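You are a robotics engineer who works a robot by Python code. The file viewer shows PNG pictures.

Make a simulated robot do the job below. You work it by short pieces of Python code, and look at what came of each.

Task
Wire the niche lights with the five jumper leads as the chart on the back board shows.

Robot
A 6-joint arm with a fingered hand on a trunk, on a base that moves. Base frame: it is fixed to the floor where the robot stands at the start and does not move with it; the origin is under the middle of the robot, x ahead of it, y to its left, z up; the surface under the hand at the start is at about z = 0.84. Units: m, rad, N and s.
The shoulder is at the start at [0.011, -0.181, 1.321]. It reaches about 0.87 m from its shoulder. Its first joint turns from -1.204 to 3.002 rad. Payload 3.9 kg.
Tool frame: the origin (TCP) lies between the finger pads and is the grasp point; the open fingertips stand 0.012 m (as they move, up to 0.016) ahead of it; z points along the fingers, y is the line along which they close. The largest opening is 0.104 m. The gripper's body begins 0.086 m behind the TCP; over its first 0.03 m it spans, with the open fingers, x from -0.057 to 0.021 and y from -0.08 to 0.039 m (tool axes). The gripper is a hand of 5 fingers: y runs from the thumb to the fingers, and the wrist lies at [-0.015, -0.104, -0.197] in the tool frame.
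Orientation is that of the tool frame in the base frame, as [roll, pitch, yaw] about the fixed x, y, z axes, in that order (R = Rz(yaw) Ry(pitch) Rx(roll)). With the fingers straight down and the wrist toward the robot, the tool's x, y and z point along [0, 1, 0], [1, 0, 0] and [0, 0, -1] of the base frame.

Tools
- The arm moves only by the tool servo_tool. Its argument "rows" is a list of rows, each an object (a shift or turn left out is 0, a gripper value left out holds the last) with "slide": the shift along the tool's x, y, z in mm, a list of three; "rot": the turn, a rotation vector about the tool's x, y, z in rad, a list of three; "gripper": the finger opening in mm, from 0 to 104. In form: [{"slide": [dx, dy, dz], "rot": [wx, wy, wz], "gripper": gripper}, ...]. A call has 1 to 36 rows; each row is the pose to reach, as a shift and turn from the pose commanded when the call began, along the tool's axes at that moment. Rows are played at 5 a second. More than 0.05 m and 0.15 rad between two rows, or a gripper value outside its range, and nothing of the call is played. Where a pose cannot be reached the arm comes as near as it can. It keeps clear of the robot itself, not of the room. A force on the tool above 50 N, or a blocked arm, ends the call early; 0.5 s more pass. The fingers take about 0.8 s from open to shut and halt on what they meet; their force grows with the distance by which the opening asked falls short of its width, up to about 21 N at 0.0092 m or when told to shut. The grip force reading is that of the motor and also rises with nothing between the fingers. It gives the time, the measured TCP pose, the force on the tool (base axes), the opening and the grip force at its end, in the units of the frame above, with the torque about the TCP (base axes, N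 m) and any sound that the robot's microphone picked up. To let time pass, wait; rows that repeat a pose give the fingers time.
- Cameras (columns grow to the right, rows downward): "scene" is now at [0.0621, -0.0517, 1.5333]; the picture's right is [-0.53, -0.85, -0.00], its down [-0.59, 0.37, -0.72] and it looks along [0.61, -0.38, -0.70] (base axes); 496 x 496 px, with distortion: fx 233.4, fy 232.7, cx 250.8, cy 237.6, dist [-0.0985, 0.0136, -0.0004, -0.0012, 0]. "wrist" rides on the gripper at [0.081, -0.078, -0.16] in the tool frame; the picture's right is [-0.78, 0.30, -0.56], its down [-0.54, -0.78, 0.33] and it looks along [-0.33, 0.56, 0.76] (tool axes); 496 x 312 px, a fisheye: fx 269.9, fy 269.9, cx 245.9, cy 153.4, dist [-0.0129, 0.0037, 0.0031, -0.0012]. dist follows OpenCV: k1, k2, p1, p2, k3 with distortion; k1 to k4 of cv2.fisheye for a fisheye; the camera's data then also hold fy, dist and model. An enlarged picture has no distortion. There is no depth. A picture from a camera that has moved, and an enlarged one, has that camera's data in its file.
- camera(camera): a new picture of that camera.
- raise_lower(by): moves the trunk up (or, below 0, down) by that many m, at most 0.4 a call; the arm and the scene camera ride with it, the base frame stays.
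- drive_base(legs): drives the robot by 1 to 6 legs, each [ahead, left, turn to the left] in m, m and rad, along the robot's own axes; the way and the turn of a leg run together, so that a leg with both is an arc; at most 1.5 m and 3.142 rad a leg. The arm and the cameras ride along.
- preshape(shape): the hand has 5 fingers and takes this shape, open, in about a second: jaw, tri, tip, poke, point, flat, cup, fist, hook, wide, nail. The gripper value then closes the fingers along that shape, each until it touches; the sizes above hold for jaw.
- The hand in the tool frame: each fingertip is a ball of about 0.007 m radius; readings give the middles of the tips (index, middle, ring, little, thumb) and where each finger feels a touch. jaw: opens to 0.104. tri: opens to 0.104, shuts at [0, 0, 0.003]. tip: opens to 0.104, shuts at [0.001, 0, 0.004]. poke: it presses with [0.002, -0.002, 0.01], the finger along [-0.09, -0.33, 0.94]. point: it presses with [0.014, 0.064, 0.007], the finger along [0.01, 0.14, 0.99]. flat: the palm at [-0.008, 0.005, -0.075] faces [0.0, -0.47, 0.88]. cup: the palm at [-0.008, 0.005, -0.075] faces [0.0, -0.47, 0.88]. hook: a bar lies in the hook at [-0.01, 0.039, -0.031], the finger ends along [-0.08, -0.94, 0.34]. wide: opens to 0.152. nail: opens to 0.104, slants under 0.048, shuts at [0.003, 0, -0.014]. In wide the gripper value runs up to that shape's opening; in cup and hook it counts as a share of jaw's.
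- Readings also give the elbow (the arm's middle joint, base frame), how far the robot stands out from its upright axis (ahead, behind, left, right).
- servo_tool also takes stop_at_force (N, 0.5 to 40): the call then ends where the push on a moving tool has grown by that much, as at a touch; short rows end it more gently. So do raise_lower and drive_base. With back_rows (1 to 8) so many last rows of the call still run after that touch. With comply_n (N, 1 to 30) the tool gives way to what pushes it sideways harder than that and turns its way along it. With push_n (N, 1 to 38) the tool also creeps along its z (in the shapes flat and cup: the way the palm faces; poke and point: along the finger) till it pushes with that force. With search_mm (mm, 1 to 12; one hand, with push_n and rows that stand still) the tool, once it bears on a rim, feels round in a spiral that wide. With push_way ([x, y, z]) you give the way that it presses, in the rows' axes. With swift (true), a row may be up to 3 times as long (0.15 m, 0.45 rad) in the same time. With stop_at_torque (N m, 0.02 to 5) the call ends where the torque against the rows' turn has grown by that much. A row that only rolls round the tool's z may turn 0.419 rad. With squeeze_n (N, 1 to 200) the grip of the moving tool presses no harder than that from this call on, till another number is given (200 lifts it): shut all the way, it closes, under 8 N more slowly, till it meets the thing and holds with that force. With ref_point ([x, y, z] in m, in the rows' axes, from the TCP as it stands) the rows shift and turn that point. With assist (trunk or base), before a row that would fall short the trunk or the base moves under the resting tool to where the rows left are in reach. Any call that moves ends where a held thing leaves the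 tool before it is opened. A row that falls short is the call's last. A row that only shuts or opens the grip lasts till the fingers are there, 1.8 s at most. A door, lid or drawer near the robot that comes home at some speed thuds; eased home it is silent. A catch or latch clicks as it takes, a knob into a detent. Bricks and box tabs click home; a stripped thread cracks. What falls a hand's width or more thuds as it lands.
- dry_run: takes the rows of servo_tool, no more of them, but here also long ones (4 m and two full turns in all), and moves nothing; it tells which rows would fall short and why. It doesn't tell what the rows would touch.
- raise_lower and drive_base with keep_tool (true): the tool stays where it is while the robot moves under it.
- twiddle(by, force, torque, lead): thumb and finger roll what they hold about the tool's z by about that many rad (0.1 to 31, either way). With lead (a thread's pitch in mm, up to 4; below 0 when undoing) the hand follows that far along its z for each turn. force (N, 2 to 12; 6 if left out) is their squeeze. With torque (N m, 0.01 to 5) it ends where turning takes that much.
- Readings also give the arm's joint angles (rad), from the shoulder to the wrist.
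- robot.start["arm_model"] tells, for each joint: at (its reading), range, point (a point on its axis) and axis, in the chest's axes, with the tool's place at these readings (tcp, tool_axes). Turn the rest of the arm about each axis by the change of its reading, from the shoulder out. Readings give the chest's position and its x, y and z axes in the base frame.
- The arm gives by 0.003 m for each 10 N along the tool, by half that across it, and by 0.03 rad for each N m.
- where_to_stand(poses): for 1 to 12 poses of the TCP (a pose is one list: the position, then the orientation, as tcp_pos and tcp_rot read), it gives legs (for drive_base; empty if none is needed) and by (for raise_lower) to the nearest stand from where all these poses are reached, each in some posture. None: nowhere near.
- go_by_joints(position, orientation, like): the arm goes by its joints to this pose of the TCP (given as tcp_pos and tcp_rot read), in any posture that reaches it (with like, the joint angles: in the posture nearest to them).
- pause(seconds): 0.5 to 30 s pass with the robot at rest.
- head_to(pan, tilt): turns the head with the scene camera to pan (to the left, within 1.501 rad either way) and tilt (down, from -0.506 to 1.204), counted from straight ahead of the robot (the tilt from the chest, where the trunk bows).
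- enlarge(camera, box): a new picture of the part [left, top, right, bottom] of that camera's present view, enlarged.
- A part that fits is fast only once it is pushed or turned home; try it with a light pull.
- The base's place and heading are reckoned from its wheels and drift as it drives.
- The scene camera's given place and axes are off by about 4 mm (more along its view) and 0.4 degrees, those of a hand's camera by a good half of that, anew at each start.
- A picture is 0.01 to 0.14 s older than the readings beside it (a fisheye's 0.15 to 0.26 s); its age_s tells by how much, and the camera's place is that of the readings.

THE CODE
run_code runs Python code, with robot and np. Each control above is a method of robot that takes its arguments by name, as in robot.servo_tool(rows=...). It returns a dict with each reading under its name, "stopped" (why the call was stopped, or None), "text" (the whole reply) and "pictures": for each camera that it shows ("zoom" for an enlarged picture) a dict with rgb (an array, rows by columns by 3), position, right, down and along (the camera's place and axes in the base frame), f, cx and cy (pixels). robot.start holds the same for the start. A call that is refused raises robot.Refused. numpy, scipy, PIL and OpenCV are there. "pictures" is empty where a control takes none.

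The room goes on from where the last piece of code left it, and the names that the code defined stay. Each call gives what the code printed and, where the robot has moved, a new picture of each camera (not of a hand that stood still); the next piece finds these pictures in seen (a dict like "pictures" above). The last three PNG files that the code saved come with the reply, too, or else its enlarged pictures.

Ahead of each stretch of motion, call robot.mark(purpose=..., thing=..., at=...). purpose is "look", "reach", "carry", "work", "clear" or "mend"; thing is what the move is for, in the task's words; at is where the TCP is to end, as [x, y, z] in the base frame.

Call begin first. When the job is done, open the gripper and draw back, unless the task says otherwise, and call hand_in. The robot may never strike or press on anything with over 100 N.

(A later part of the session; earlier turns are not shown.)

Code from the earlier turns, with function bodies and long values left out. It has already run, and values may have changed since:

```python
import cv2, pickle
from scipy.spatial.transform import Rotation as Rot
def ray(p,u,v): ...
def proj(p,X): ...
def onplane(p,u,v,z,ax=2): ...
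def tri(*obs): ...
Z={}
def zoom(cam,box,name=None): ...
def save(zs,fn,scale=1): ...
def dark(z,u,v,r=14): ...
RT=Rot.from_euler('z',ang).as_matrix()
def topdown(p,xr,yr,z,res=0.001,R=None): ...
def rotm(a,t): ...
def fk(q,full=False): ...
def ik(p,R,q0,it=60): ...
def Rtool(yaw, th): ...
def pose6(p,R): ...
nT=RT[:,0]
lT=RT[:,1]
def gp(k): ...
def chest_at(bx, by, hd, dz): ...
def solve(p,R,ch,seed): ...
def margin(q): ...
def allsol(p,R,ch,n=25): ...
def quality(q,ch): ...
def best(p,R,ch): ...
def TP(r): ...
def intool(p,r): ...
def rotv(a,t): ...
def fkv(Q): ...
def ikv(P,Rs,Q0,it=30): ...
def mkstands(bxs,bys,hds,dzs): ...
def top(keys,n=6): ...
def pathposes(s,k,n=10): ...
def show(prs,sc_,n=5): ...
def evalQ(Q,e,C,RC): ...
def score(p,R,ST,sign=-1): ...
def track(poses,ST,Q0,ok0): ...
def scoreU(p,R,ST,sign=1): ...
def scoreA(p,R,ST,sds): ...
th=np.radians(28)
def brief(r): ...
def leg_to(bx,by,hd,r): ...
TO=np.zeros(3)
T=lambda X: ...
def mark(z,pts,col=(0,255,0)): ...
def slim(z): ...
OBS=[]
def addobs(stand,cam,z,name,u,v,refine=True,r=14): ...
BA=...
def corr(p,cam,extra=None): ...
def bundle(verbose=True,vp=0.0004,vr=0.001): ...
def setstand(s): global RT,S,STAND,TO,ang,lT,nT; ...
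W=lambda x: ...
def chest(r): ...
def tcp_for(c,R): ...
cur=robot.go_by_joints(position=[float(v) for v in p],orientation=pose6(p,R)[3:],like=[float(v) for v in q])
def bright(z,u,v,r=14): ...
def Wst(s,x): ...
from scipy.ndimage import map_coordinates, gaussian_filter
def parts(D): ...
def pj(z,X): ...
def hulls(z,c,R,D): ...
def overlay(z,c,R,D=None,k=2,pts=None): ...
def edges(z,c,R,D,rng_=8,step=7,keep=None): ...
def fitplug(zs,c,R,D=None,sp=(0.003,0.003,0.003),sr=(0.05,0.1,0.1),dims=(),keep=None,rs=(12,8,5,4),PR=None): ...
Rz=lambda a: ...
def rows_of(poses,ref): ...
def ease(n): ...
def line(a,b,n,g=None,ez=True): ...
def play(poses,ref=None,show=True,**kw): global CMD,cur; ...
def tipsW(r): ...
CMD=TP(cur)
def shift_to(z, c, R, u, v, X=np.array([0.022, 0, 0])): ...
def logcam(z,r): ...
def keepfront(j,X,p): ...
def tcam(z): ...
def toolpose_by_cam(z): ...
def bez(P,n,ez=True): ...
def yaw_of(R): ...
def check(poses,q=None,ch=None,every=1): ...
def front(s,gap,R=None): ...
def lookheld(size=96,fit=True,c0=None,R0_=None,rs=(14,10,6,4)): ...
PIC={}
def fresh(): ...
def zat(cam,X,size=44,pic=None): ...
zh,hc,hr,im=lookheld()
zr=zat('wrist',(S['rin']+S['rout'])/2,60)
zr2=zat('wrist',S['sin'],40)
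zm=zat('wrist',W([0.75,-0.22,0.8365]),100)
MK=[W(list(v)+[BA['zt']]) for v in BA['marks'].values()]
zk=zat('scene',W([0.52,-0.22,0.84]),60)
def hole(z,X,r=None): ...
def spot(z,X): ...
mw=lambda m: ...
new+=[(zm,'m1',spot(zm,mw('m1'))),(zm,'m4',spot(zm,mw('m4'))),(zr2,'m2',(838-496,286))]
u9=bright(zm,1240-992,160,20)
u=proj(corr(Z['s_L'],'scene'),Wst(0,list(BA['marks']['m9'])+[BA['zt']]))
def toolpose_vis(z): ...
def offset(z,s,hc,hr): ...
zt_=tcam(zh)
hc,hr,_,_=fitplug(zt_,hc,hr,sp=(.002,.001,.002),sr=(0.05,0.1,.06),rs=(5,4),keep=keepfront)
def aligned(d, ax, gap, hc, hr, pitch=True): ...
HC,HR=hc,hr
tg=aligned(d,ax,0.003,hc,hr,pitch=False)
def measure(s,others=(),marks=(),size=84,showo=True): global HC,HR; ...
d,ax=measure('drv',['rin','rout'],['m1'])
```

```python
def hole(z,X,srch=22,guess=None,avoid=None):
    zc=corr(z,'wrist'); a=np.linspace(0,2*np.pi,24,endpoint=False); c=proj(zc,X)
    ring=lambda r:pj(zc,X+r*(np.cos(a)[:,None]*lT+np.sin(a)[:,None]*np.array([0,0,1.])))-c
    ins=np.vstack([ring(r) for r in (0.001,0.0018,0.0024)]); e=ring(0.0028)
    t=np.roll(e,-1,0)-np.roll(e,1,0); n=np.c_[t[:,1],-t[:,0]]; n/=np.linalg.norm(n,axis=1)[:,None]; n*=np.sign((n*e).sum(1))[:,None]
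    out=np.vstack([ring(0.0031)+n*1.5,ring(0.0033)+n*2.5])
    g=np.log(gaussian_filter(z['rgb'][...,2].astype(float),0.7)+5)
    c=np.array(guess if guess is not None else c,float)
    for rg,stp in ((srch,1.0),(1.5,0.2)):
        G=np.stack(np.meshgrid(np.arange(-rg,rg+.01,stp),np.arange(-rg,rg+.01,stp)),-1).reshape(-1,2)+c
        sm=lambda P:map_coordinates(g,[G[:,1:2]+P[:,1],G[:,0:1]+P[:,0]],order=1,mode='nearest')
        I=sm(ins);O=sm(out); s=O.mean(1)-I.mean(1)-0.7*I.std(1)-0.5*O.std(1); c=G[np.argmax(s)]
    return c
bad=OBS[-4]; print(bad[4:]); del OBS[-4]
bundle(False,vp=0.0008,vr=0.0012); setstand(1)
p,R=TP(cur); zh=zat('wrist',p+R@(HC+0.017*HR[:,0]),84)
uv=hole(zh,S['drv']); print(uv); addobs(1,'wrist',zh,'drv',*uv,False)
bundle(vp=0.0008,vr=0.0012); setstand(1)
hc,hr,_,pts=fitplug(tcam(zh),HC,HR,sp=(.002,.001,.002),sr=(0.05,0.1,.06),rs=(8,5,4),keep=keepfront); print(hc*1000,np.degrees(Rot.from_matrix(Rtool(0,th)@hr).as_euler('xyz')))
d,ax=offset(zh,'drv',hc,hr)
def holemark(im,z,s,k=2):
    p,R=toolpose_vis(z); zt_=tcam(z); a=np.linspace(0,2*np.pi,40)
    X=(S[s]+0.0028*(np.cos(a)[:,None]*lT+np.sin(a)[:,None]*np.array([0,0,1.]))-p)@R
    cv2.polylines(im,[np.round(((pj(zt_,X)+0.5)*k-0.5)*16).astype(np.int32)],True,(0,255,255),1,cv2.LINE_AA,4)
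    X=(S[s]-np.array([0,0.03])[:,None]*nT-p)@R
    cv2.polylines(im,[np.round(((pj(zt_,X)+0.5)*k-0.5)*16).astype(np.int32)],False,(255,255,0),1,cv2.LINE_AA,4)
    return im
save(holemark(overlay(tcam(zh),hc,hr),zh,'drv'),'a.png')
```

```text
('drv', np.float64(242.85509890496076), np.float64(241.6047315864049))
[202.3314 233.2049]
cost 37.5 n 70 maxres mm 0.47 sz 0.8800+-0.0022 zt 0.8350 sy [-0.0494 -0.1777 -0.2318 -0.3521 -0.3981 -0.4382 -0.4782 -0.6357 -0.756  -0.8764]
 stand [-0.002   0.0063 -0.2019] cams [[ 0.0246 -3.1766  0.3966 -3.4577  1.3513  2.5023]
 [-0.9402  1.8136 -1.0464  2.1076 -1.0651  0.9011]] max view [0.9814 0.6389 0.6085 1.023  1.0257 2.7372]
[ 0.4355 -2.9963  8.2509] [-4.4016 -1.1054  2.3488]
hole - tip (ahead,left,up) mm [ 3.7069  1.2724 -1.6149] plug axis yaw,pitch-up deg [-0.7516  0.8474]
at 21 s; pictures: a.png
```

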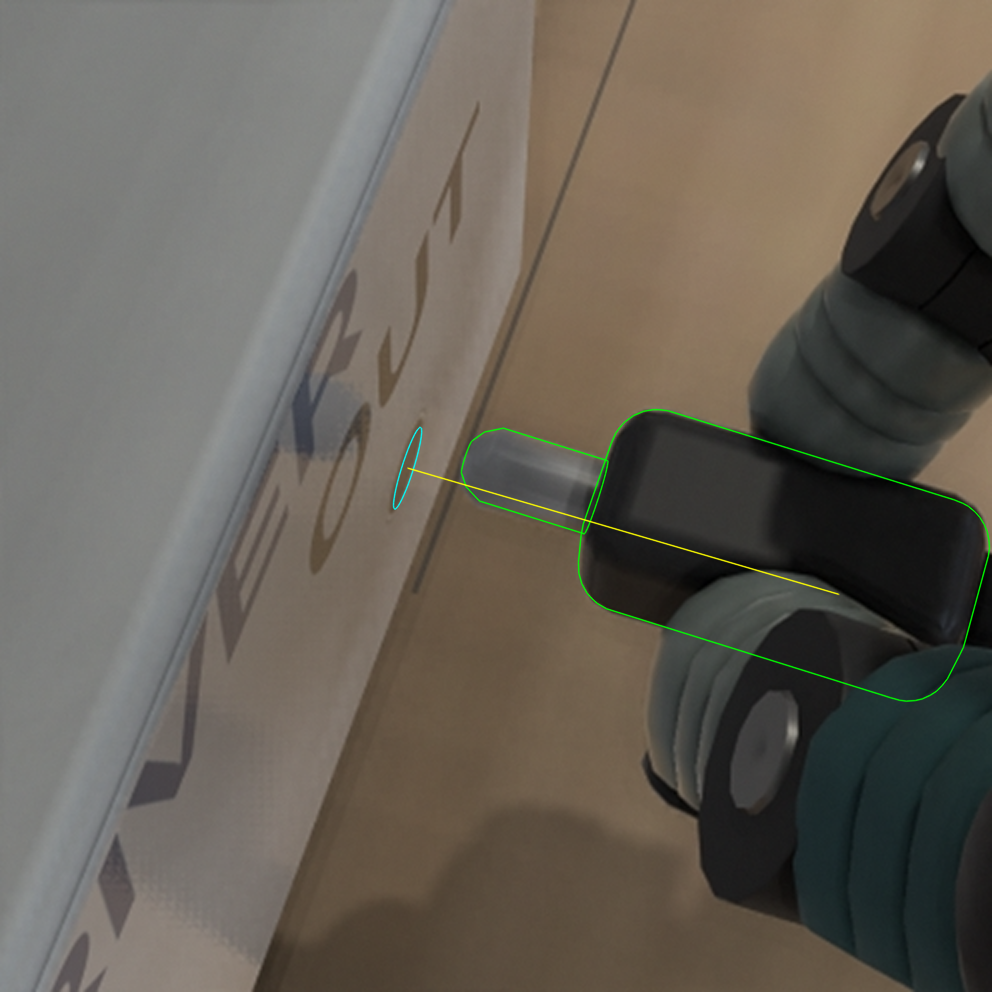

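```python
p0,R0c=CMD
lat=0.0015*lT+np.array([0,0,-0.0012])
P=[(p0+lat+0.0008*nT,R0c,0)]+[(p0+lat+x*nT,R0c,0) for x in np.arange(0.002,0.0145,0.0012)]
robot.mark(purpose='work',thing='black lead plug into DRIVER OUT',at=[float(v) for v in P[-1][0]])
pb=TP(cur)[0]
play(P,stop_at_force=7.0); print('moved',RT.T@(TP(cur)[0]-pb)*1000,'F',RT.T@cur['wrist_force'])
def peek(size=84):
    fresh(); p,R=TP(cur); z=zat('wrist',p+R@(HC+0.012*HR[:,0]),size); save(overlay(tcam(z),HC,HR),'a.png'); return z
zh=peek()
```

```text
t 23.7 stop stopped in row 11: the force on the tool changed by as much as was asked; the commanded pose now lies on the row's line, as far along as the tool got tcp [ 0.7941 -0.2094  0.8892] T [ 0.8232 -0.0517  0.8892] rot [-3.139, -0.485, -0.26] F [-4.3, 1.0, 0.2] M [0.02, 0.0, 0.03] open 0.0073 gf 20.5 
 q [0.693, 0.504, 0.0, 1.082, -0.26, -1.342, 1.752] base [0.2399, 0.3998, -0.018] chest [0.2198, 0.3964, 1.207] tips [0.0006, 0.008, 0.0035] [0.0005, -0.0119, 0.0016]
  touch: [[0.0007, 0.0045, 0.0025], -, -, -, [-0.0003, -0.0069, 0.0037]] | joints allow a turn about the tool's z of: [0.698, -2.618] | stopped in row 11: the force on the tool changed by as much as was asked; the commanded pose now lies on the row's line, as far along as the tool got
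  err mm [-6.6987 -3.1075  1.3463] mrad [ 2.4954  3.5575 -2.5641]
moved [ 8.0513  2.056  -0.6   ] F [-4.4132  0.1176  0.2   ]
at 24 s; pictures: scene, wrist, a.png
```

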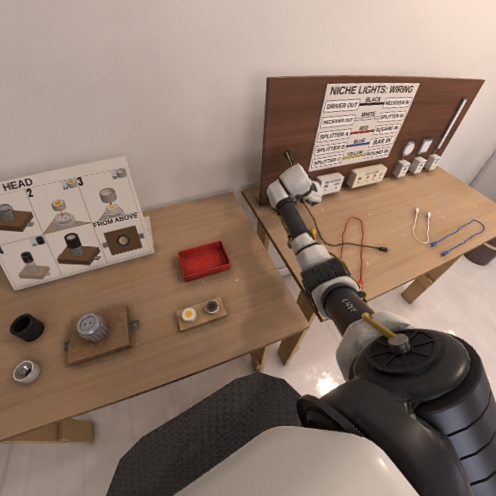

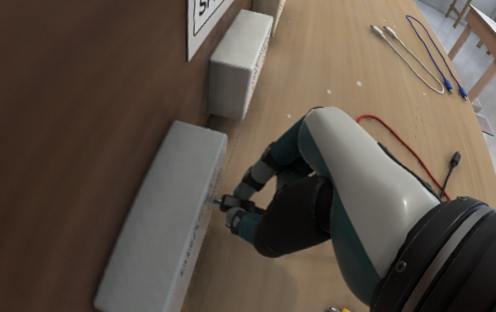

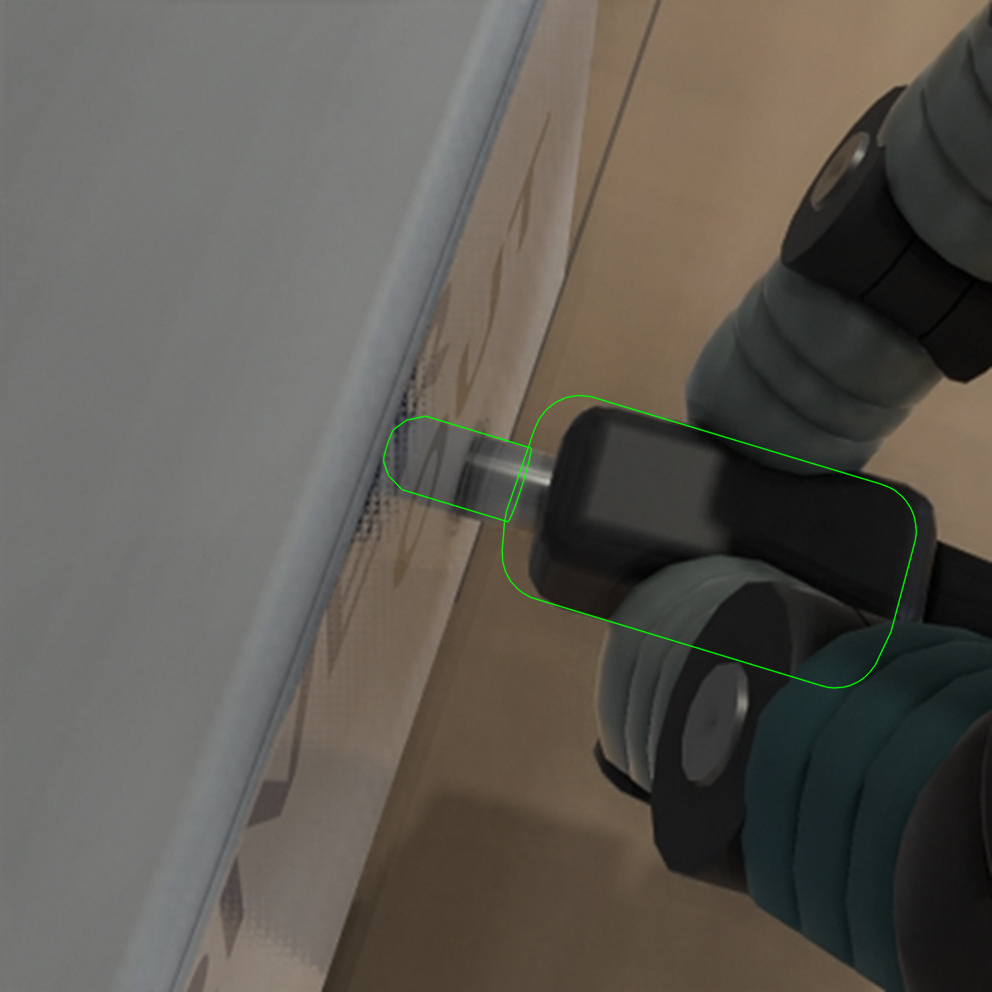

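```python
def keepbody(j,X,p): return (j==1 and X[0]<0.0165) or (j==0 and (X[0]>0.006 or X[0]<-0.0105))
c,Rr,_,pts=fitplug(tcam(zh),HC-0.0017*HR[:,0],HR,sp=(.002,.001,.001),sr=(0.05,0.15,.06),rs=(10,6,4),keep=keepbody)
print(c*1000,np.degrees(Rot.from_matrix(Rtool(0,th)@Rr).as_euler('xyz')))
save(overlay(tcam(zh),c,Rr,pts=pts[0]),'a.png')
zs=zat('scene',S['drv']-0.02*nT,40); save(mark(corr(zs,'scene'),[S['drv']]),'b.png')
```

```text
[-0.915  -2.3535  8.1213] [-4.7499 -4.8314  6.0252]
at 24 s; pictures: a.png, b.png
```

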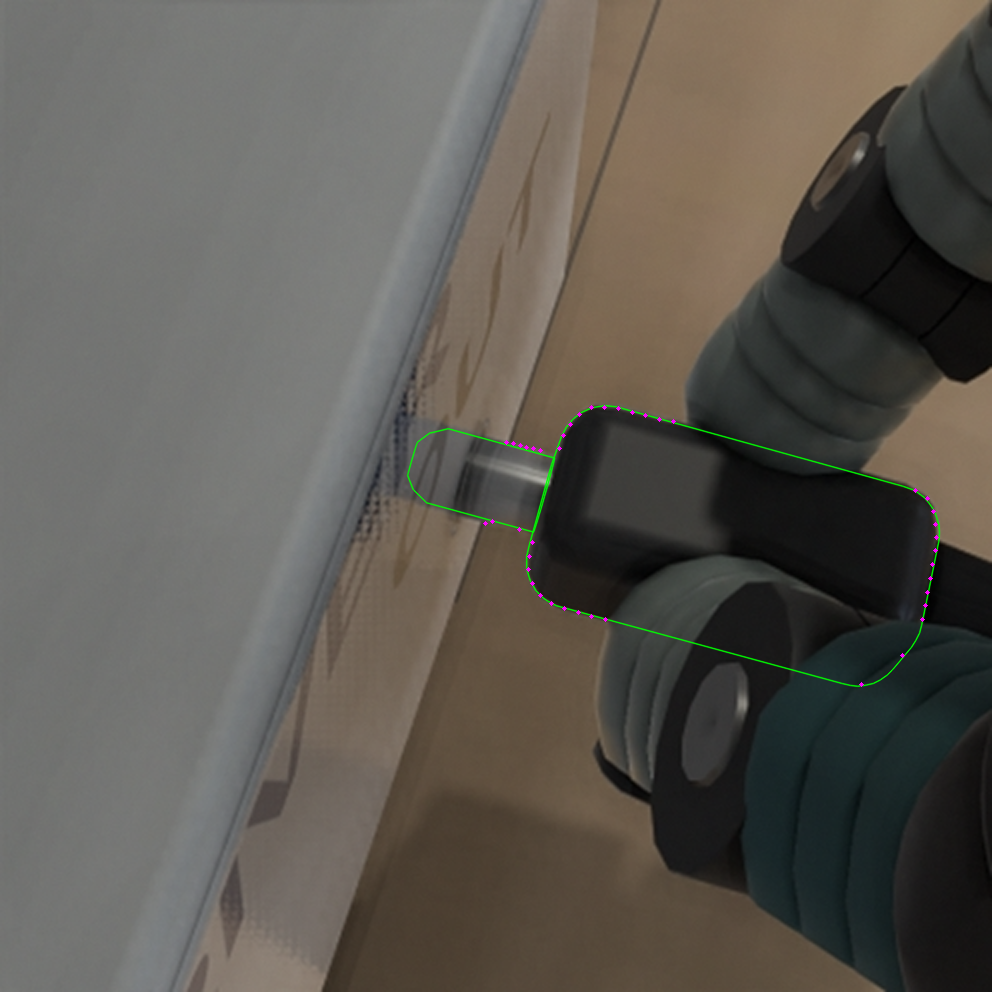

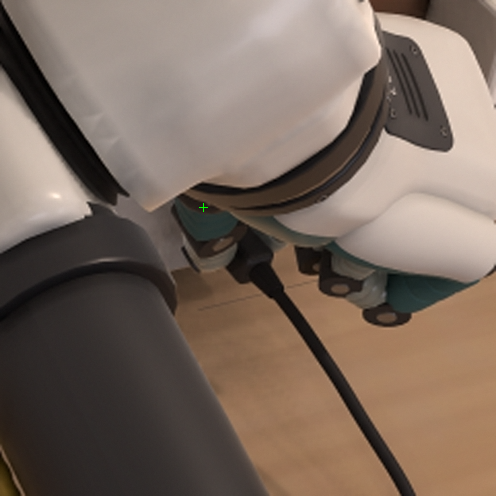

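```python
p0,R0c=CMD
P=[(p0+x*nT,R0c,0) for x in np.arange(0.0012,0.0135,0.0012)]
pb=TP(cur)[0]
play(P,stop_at_force=11.0); print('moved',RT.T@(TP(cur)[0]-pb)*1000,'F',RT.T@cur['wrist_force'])
zh=peek()
```

```text
t 26.1 stop stopped in row 10: the force on the tool changed by as much as was asked; the commanded pose now lies on the row's line, as far along as the tool got tcp [ 0.7951 -0.2094  0.8889] T [ 0.8242 -0.0515  0.8889] rot [-3.14, -0.483, -0.259] F [-8.1, 3.1, 1.1] M [0.03, 0.01, 0.01] open 0.0081 gf 20.8 
 q [0.705, 0.501, 0.0, 1.061, -0.267, -1.333, 1.749] base [0.24, 0.3997, -0.018] chest [0.2186, 0.3969, 1.2072] tips [0.0006, 0.008, 0.0035] [0.0005, -0.0119, 0.0016]
  touch: [[0.001, 0.004, 0.0032], -, -, -, [0.0003, -0.0062, 0.0019]] | joints allow a turn about the tool's z of: [0.698, -2.443] | stopped in row 10: the force on the tool changed by as much as was asked; the commanded pose now lies on the row's line, as far along as the tool got
  err mm [-12.2203   0.2005  -0.3   ] mrad [-0.7685  2.0477  0.5347]
moved [ 0.9797  0.2005 -0.3   ] F [-8.5571  1.4131  1.1   ]
at 26 s; pictures: scene, wrist, a.png
```

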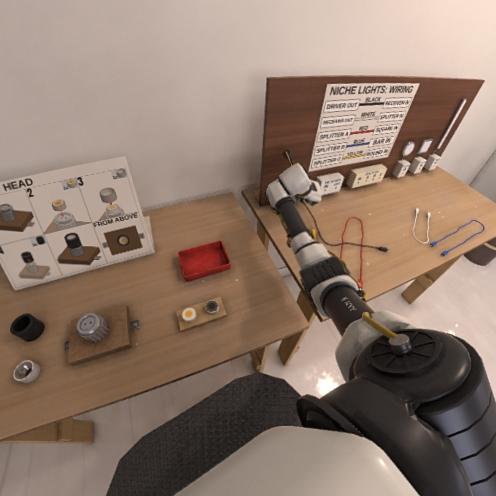

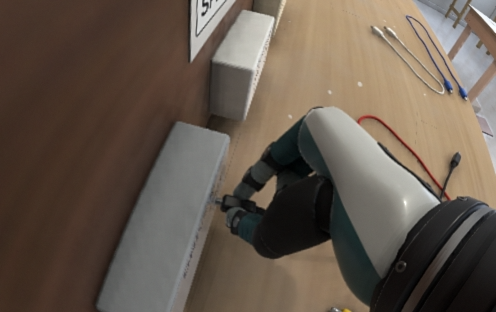

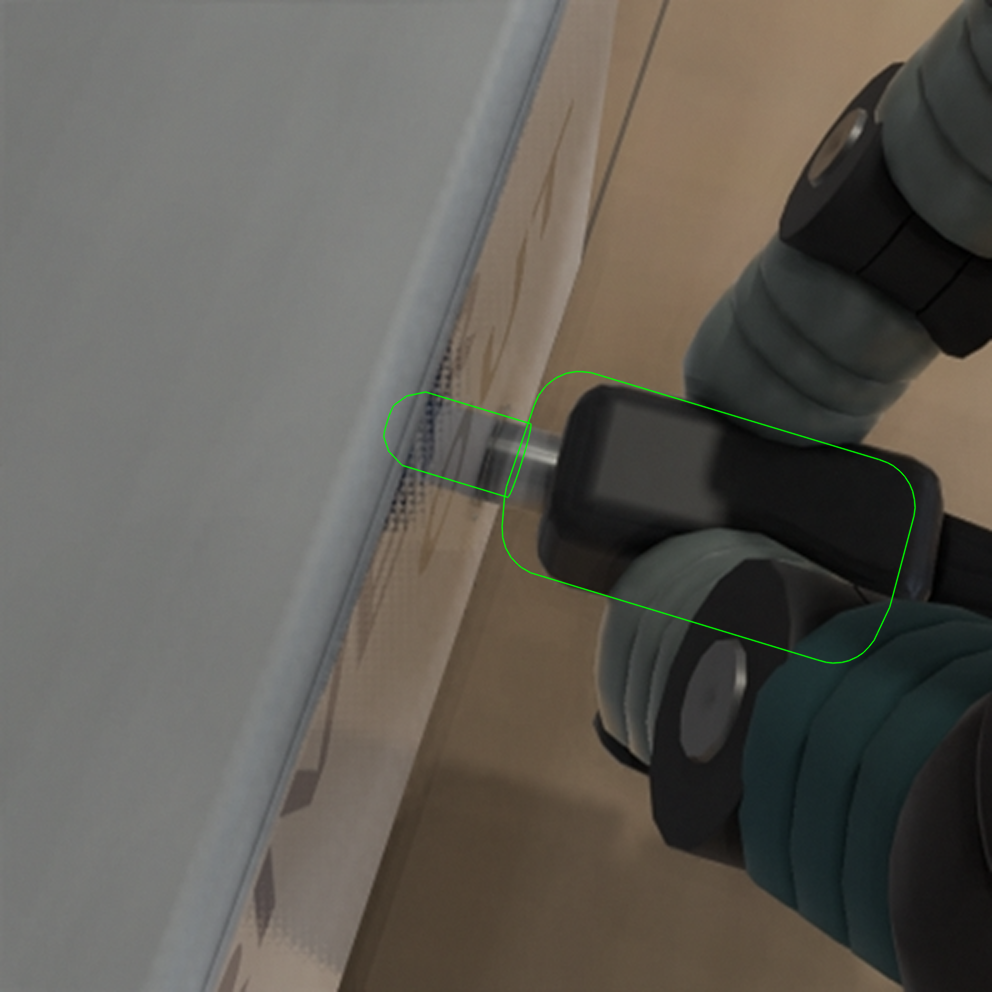

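```python
def holeS(z,X,srch=14):
    zc=corr(z,'scene'); u,v=proj(zc,X); uu=dark(z,u,v,srch); return dark(z,*uu,12)
def scene_fix(socks=(),marks=()):
    ims=[]
    for n in list(socks)+list(marks):
        X=S[n] if n in S else mw(n); z=zat('scene',X,40); zc=corr(z,'scene'); u,v=proj(zc,X)
        uv=holeS(z,X) if n in S else bright(z,*bright(z,u,v,22),22)
        addobs(STAND,'scene',z,n,*uv,False)
        t=cv2.getRectSubPix(z['rgb'],(124,124),(float(uv[0]),float(uv[1]))).copy(); cv2.drawMarker(t,(62,62),(0,255,0),cv2.MARKER_CROSS,9,1); ims.append(t)
    return np.hstack(ims)
def vcorr(z,cam):
    vid=(cam,tuple(np.round(z['position'],4)),tuple(np.round(z['along'],3)))
    k=min((v for v in BA['views'] if v[0]==cam),key=lambda v:np.abs(np.array(v[1])-vid[1]).sum()+np.abs(np.array(v[2])-vid[2]).sum())
    return corr(z,cam,BA['cams'][cam]+BA['views'][k])
strip=scene_fix(['sin','C','square'],['m4','m9','m5'])
bundle(vp=0.0008,vr=0.0022); setstand(1)
zs=zat('scene',S['drv']-0.03*nT,24); zsc=vcorr(zs,'scene')
im=overlay(zsc,S['drv']-(0.013+0.0045)*nT,RT)
for x in (0.0405,):
    u,v=proj(zsc,S['drv']-x*nT); cv2.drawMarker(im,(int(2*u+.5),int(2*v+.5)),(0,255,255),cv2.MARKER_CROSS,15,1)
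save(im,'b.png'); save(strip,'c.png')
p,R=TP(cur); z=zat('wrist',p+R@(HC+0.004*HR[:,0]),60)
save(np.clip((cv2.resize(z['rgb'],None,fx=2,fy=2,interpolation=cv2.INTER_CUBIC)/255.)**0.55*300,0,255),'a.png')
```

```text
cost 29.3 n 76 maxres mm 0.43 sz 0.8804+-0.0023 zt 0.8353 sy [-0.0494 -0.1777 -0.2318 -0.352  -0.398  -0.4381 -0.4781 -0.6357 -0.7559 -0.8763]
 stand [-0.0019  0.006  -0.2017] cams [[-0.0126 -3.2992  0.7691 -2.9401  1.4491  2.5716]
 [-1.144   1.4718 -1.1973  1.606  -0.2772  0.5569]] max view [0.9528 0.6279 0.6071 1.6147 1.2628 4.2327]
at 26 s; pictures: b.png, c.png, a.png
```

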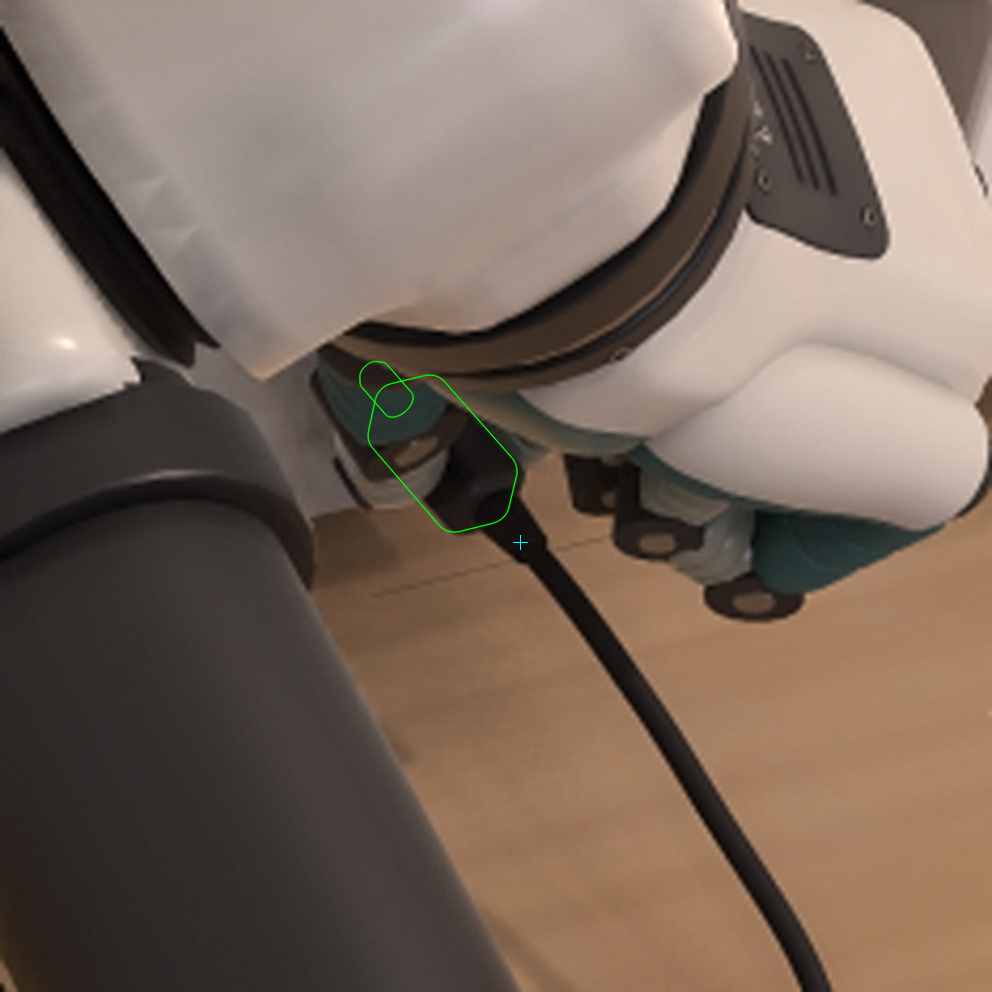

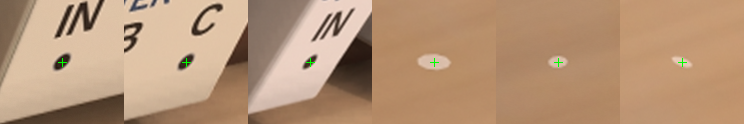

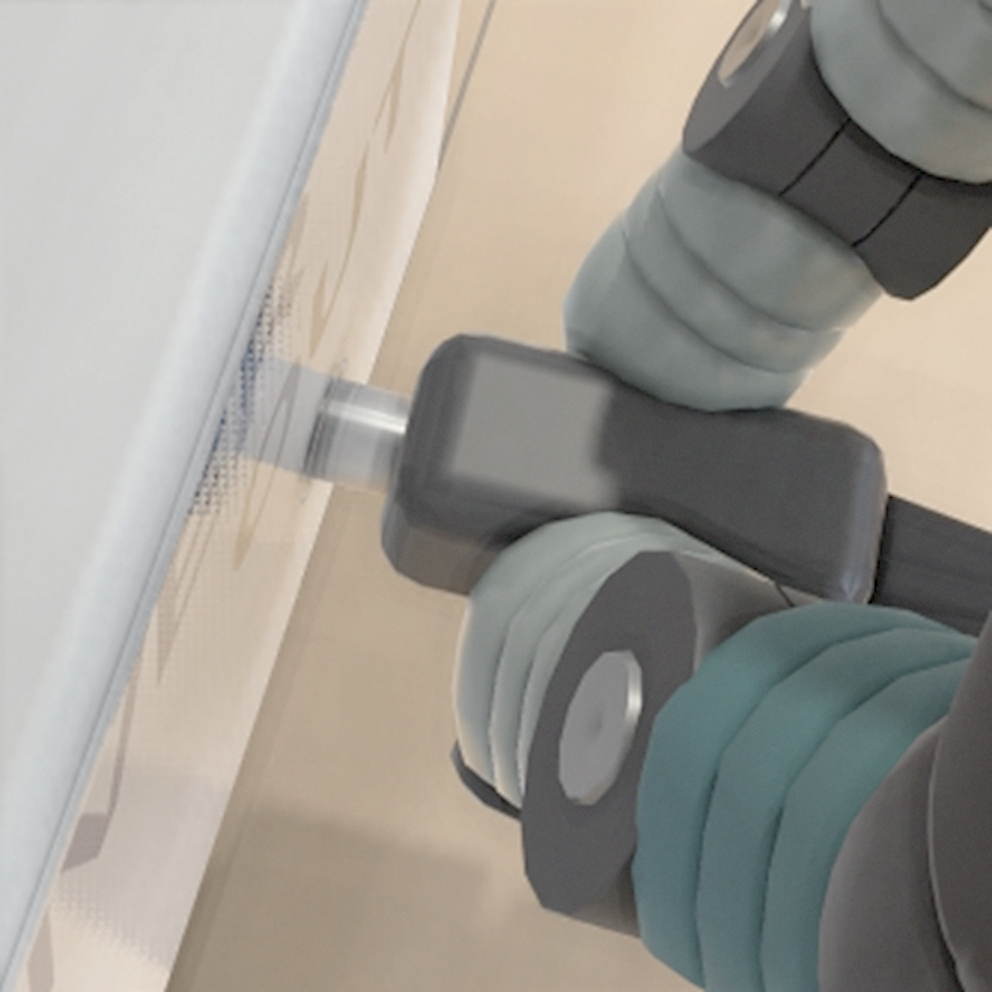

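```python
def push(n,rows=6,g=0,**kw):
    global cur,CMD
    p0,R0c=CMD; pb=TP(cur)[0]
    cur=robot.servo_tool(rows=[{'gripper':g}]*rows,push_n=n,push_way=[float(v) for v in R0c.T@nT],**kw)
    brief(cur); CMD=TP(cur); print('moved',RT.T@(TP(cur)[0]-pb)*1000,'F',RT.T@cur['wrist_force'])
push(20)
zh=peek()
```

```text
t 27.7 stop None tcp [ 0.8003 -0.211   0.8902] T [ 0.8295 -0.0519  0.8902] rot [-3.139, -0.48, -0.26] F [-14.6, 6.0, 3.6] M [0.03, 0.0, 0.04] open 0.0081 gf 21.0 
 q [0.738, 0.492, 0.0, 1.012, -0.281, -1.316, 1.745] base [0.2398, 0.3998, -0.018] chest [0.2173, 0.3982, 1.2064] tips [0.0006, 0.008, 0.0035] [0.0005, -0.0119, 0.0016]
  mean force: [-11.94, 3.94, 2.34] | touch: [[0.0014, 0.0037, 0.0025], -, -, -, [-0.0002, -0.0084, 0.0023]] | joints allow a turn about the tool's z of: [0.698, -2.443] | heard: snap
moved [ 5.4151 -0.5257  1.3   ] F [-15.5061   2.953    3.6   ]
at 28 s; pictures: scene, wrist, a.png
```

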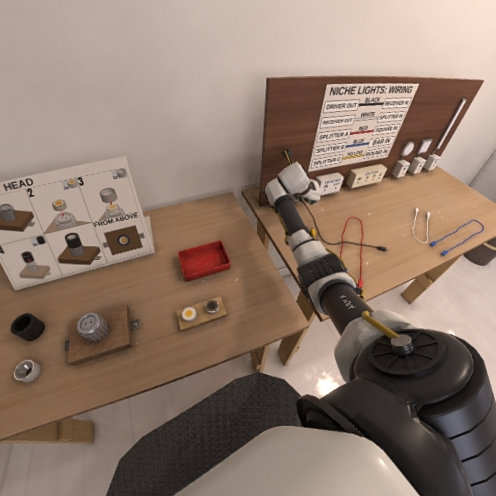

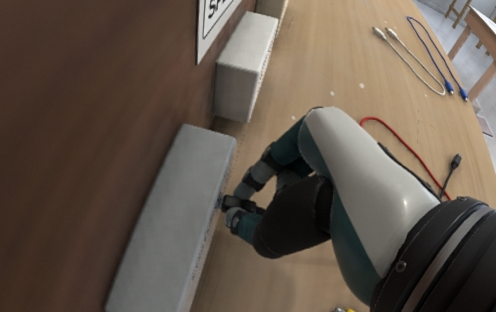

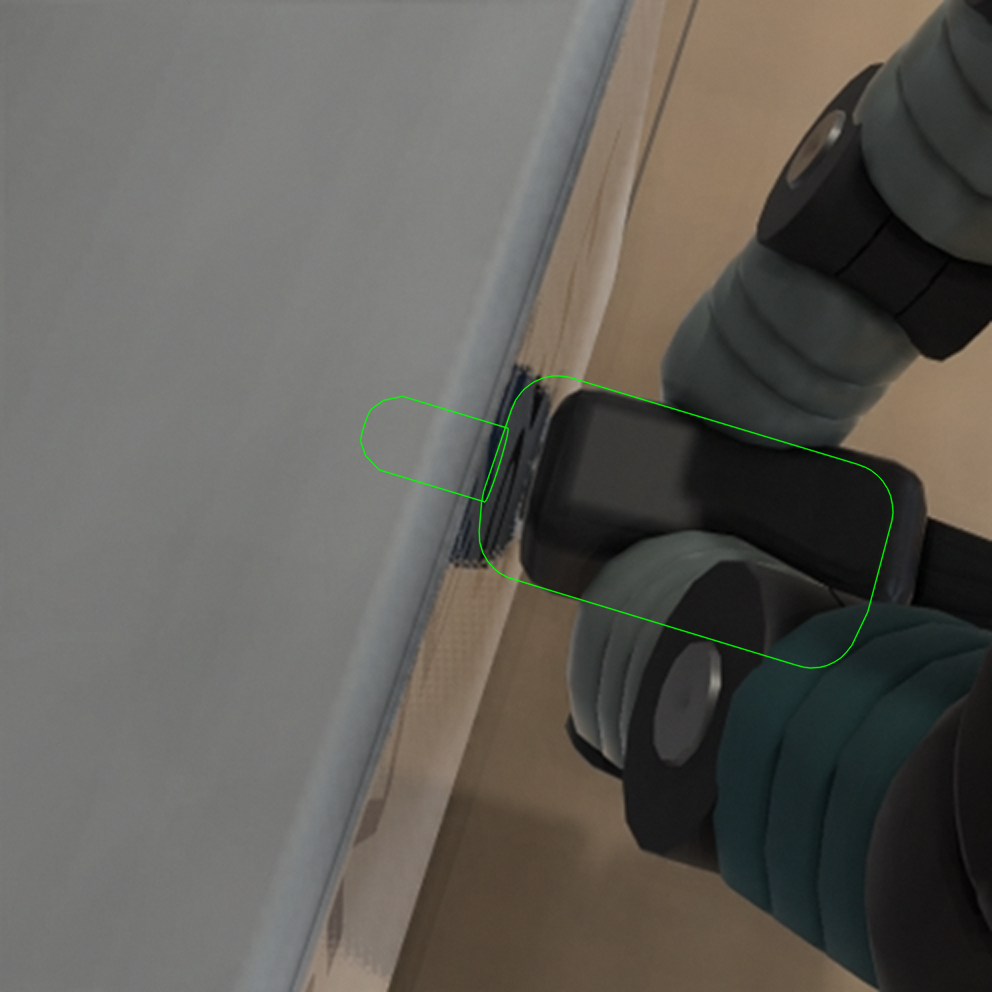

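```python
def pull(n=3,rows=9):
    global cur,CMD
    p0,R0c=CMD; pb=TP(cur)[0]
    cur=robot.servo_tool(rows=[{'gripper':0}]*rows,push_n=n,push_way=[float(v) for v in -R0c.T@nT])
    brief(cur); CMD=TP(cur); print('moved',RT.T@(TP(cur)[0]-pb)*1000,'F',RT.T@cur['wrist_force'])
pull()
zh=peek()
```

```text
t 29.7 stop None tcp [ 0.7965 -0.2082  0.8888] T [ 0.8252 -0.0499  0.8888] rot [-3.137, -0.487, -0.256] F [4.5, 1.2, -0.2] M [-0.02, -0.01, 0.03] open 0.0073 gf 20.3 
 q [0.691, 0.504, 0.0, 1.087, -0.258, -1.339, 1.752] base [0.2398, 0.3998, -0.018] chest [0.2198, 0.3975, 1.2069] tips [0.0021, 0.0083, 0.0039] [0.0046, -0.0124, 0.0022]
  mean force: [0.94, 0.97, 1.23] | touch: [[0.002, 0.0037, 0.0031], -, -, -, [0.0041, -0.0075, 0.003]] | joints allow a turn about the tool's z of: [0.873, -2.618]
moved [-4.284   1.9818 -1.4   ] F [ 4.1683  2.0773 -0.2   ]
at 30 s; pictures: scene, wrist, a.png
```

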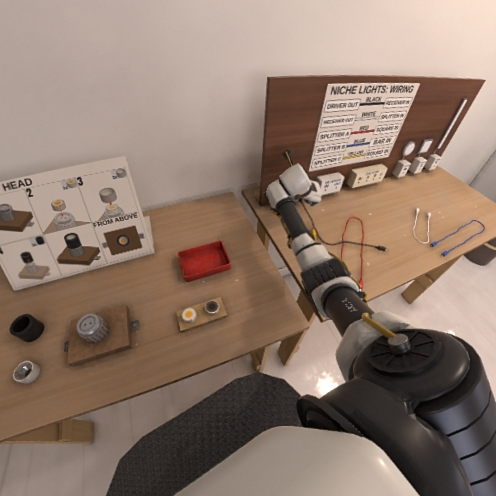

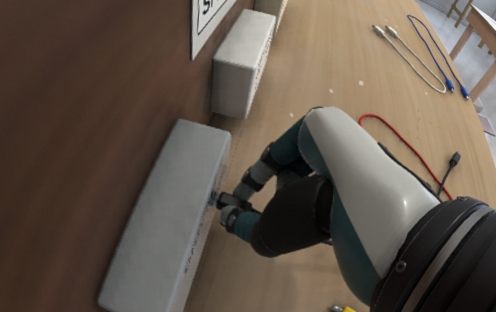

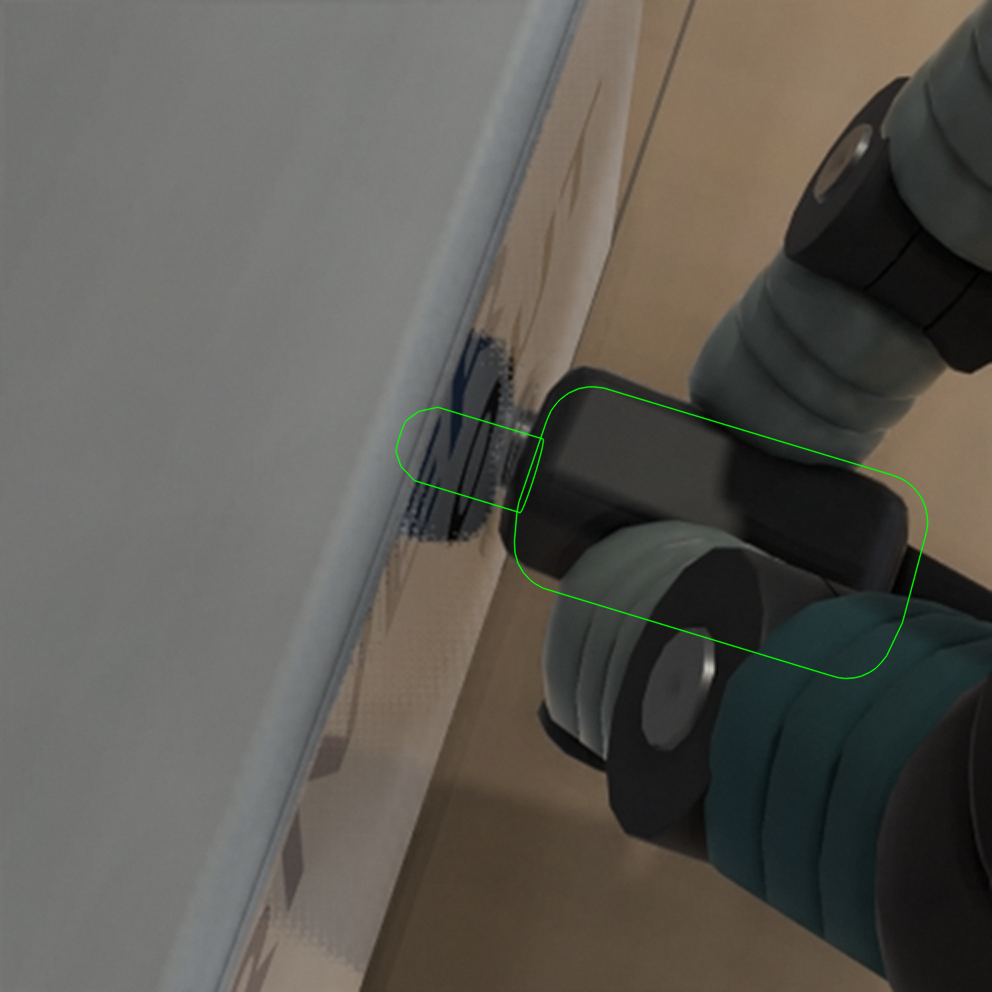

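```python
def plugfrom(z,tip,tail,k=1,zz=None):
    zz=zz or BA['zt']+0.006
    A=onplane(z,tip[0]/k,tip[1]/k,zz);B=onplane(z,tail[0]/k,tail[1]/k,zz); d=(A-B)/np.linalg.norm(A-B)
    return A-0.022*d,Rz(np.arctan2(d[1],d[0])),np.linalg.norm(A-B)
def ptxt(c,R): return 'T %s yawT %.1f'%(T(c),np.degrees(yaw_of(RT.T@R)))
zk=zat('scene',W([0.52,-0.22,0.84]),60); zkc=vcorr(zk,'scene')
c,R,L=plugfrom(zkc,(287,241),(181,228)); print(ptxt(c,R),L)
c,R,_,pts=fitplug(zkc,c,R,sp=(.003,.003,1e-5),sr=(1e-4,1e-4,.1),rs=(6,4,3)); print(ptxt(c,R))
zw=zat('wrist',c,50); zwc=corr(zw,'wrist')
save([overlay(zkc,c,R),overlay(zwc,c,R)],'a.png')
K2=(c,R)
def tdmap(z,xr=(0.38,0.90),yr=(-1.0,0.15),res=0.001):
    q=dict(z); q['position']=np.array(z['position'])-TO
    im=topdown(q,xr,yr,BA['zt']+0.002,res).copy()
    for x in np.arange(np.ceil(xr[0]*10)/10,xr[1],0.1):
        r=int((xr[1]-x)/res); im[min(r,im.shape[0]-1),::5]=255; cv2.putText(im,'%.1f'%x,(0,r-2),0,0.4,(255,255,255))
    for y in np.arange(np.ceil(yr[0]*10)/10,yr[1],0.1):
        cc=min(int((yr[1]-y)/res),im.shape[1]-1); im[::5,cc]=255; cv2.putText(im,'%.1f'%y,(cc+2,im.shape[0]-4),0,0.4,(255,255,255))
    return im
zb=zat('scene',W([0.62,-0.2,0.84]),130); save(tdmap(vcorr(zb,'scene'),yr=(-0.65,0.15)),'b.png')
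```

```text
T [ 0.5238 -0.2227  0.8413] yawT -120.2 0.045670335109307514
T [ 0.5226 -0.2226  0.8413] yawT -121.9
at 30 s; pictures: a.png, b.png
```

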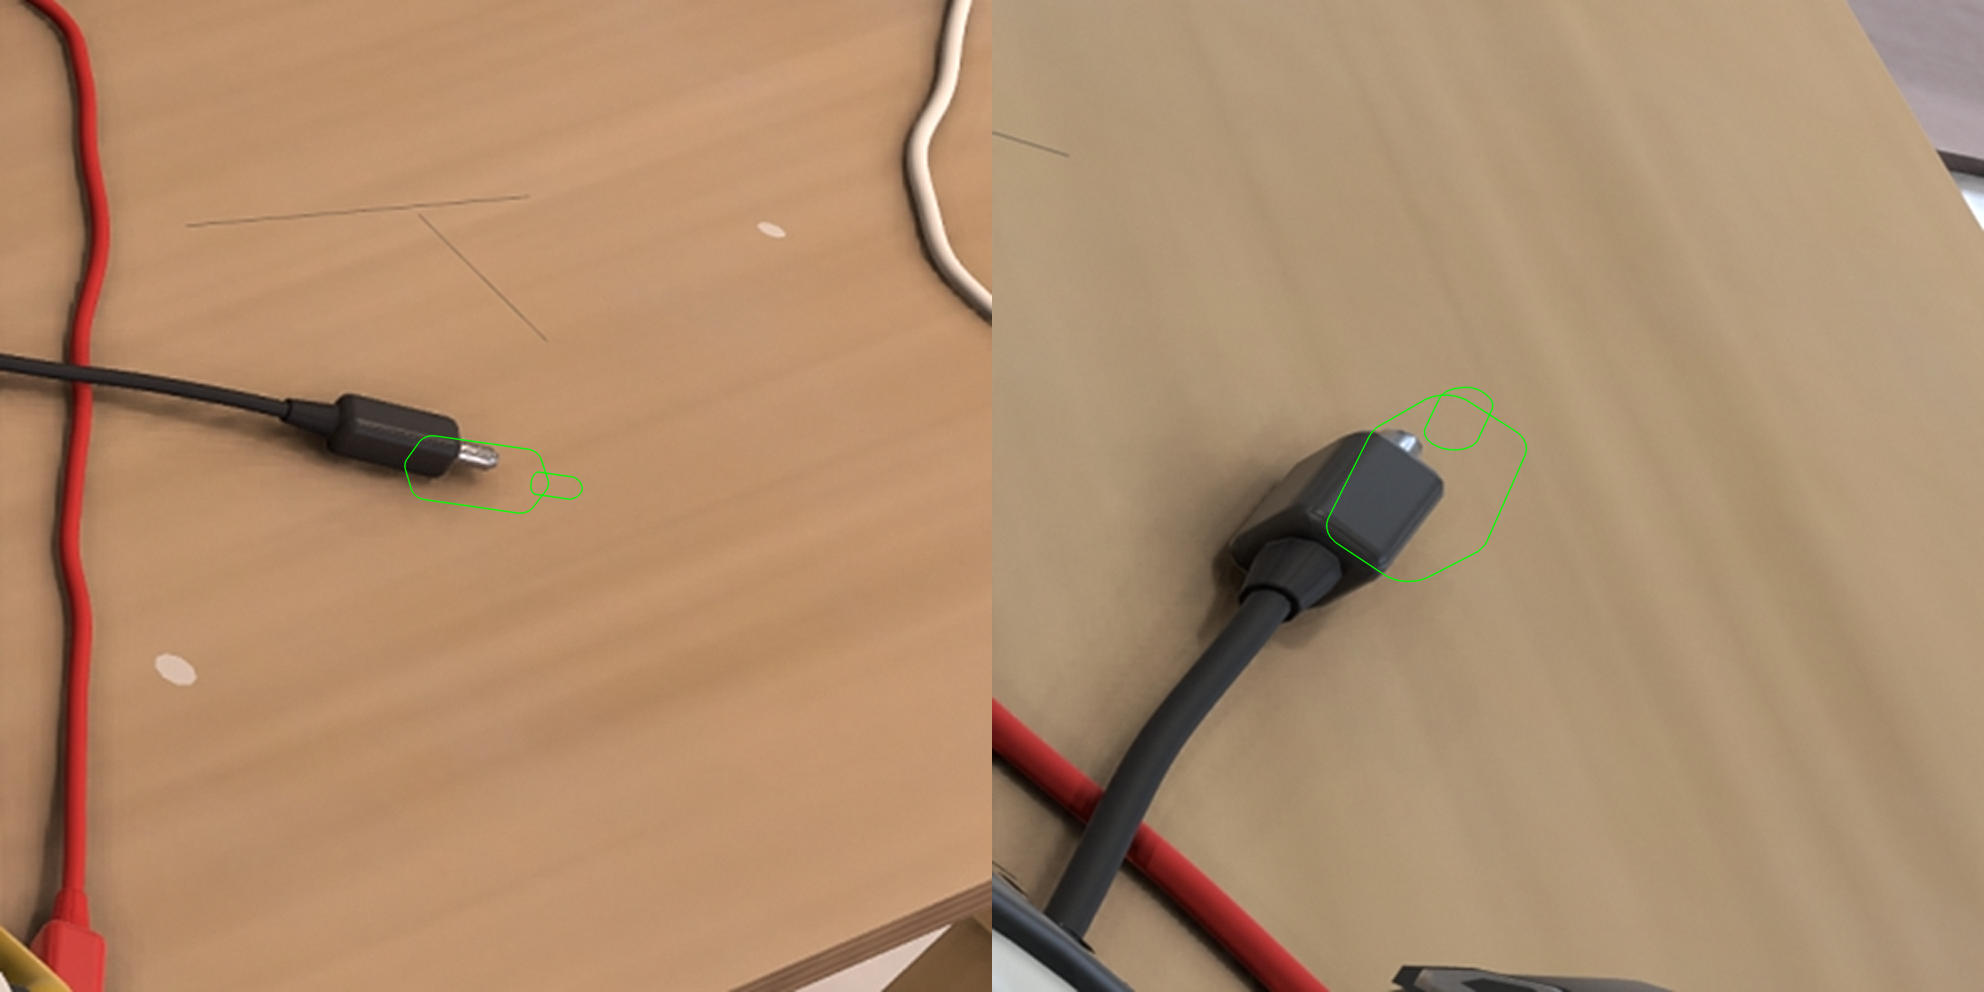

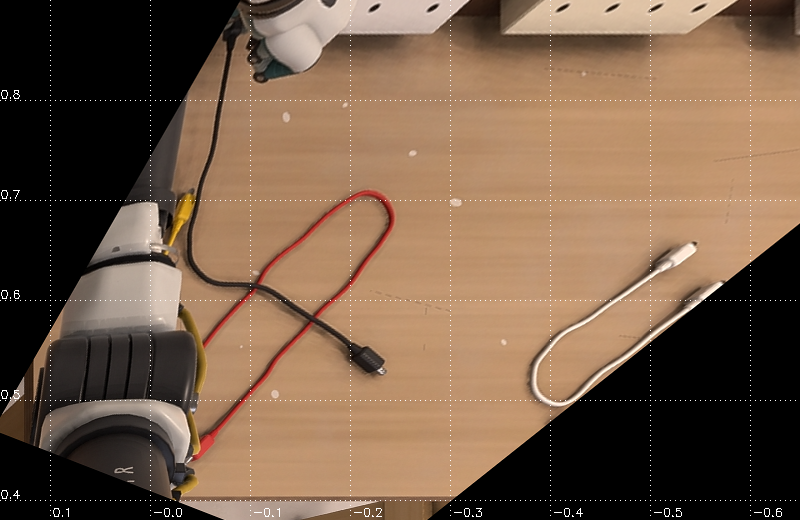

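```python
c,R,L=plugfrom(zkc,(497,459),(287,410),2); print(ptxt(c,R),L)
c,R,_,pts=fitplug(zkc,c,R,sp=(.003,.003,1e-5),sr=(0.5,1e-4,.1),rs=(6,4,3)); print(ptxt(c,R),np.degrees(Rot.from_matrix(R).as_euler('xyz')))
for r0 in (0,0.3,-0.3):
    cw,Rw,_,pts=fitplug(zwc,shift_to(zwc,c,R,(1408-992)/2,437/2),Rz(yaw_of(R))@Rot.from_euler('x',r0).as_matrix(),sp=(.002,.002,.002),sr=(0.5,0.1,.1),rs=(12,8,5,4)); print(ptxt(cw,Rw),np.degrees(Rot.from_matrix(Rw).as_euler('xyz')))
save([overlay(zkc,c,R),overlay(zwc,cw,Rw)],'a.png',0.75)
K2=(c,R)
```

```text
T [ 0.5381 -0.2135  0.8413] yawT -129.5 0.04452589236922281
T [ 0.5383 -0.213   0.8413] yawT -127.6 [  -6.381     0.1057 -139.1984]
T [ 0.5374 -0.2126  0.8414] yawT -128.8 [   1.2954    1.6632 -140.3873]
T [ 0.5376 -0.2124  0.8416] yawT -129.0 [   2.0312    1.3972 -140.5637]
T [ 0.5377 -0.2122  0.8417] yawT -129.1 [   1.0145    2.0359 -140.7016]
at 30 s; pictures: a.png
```

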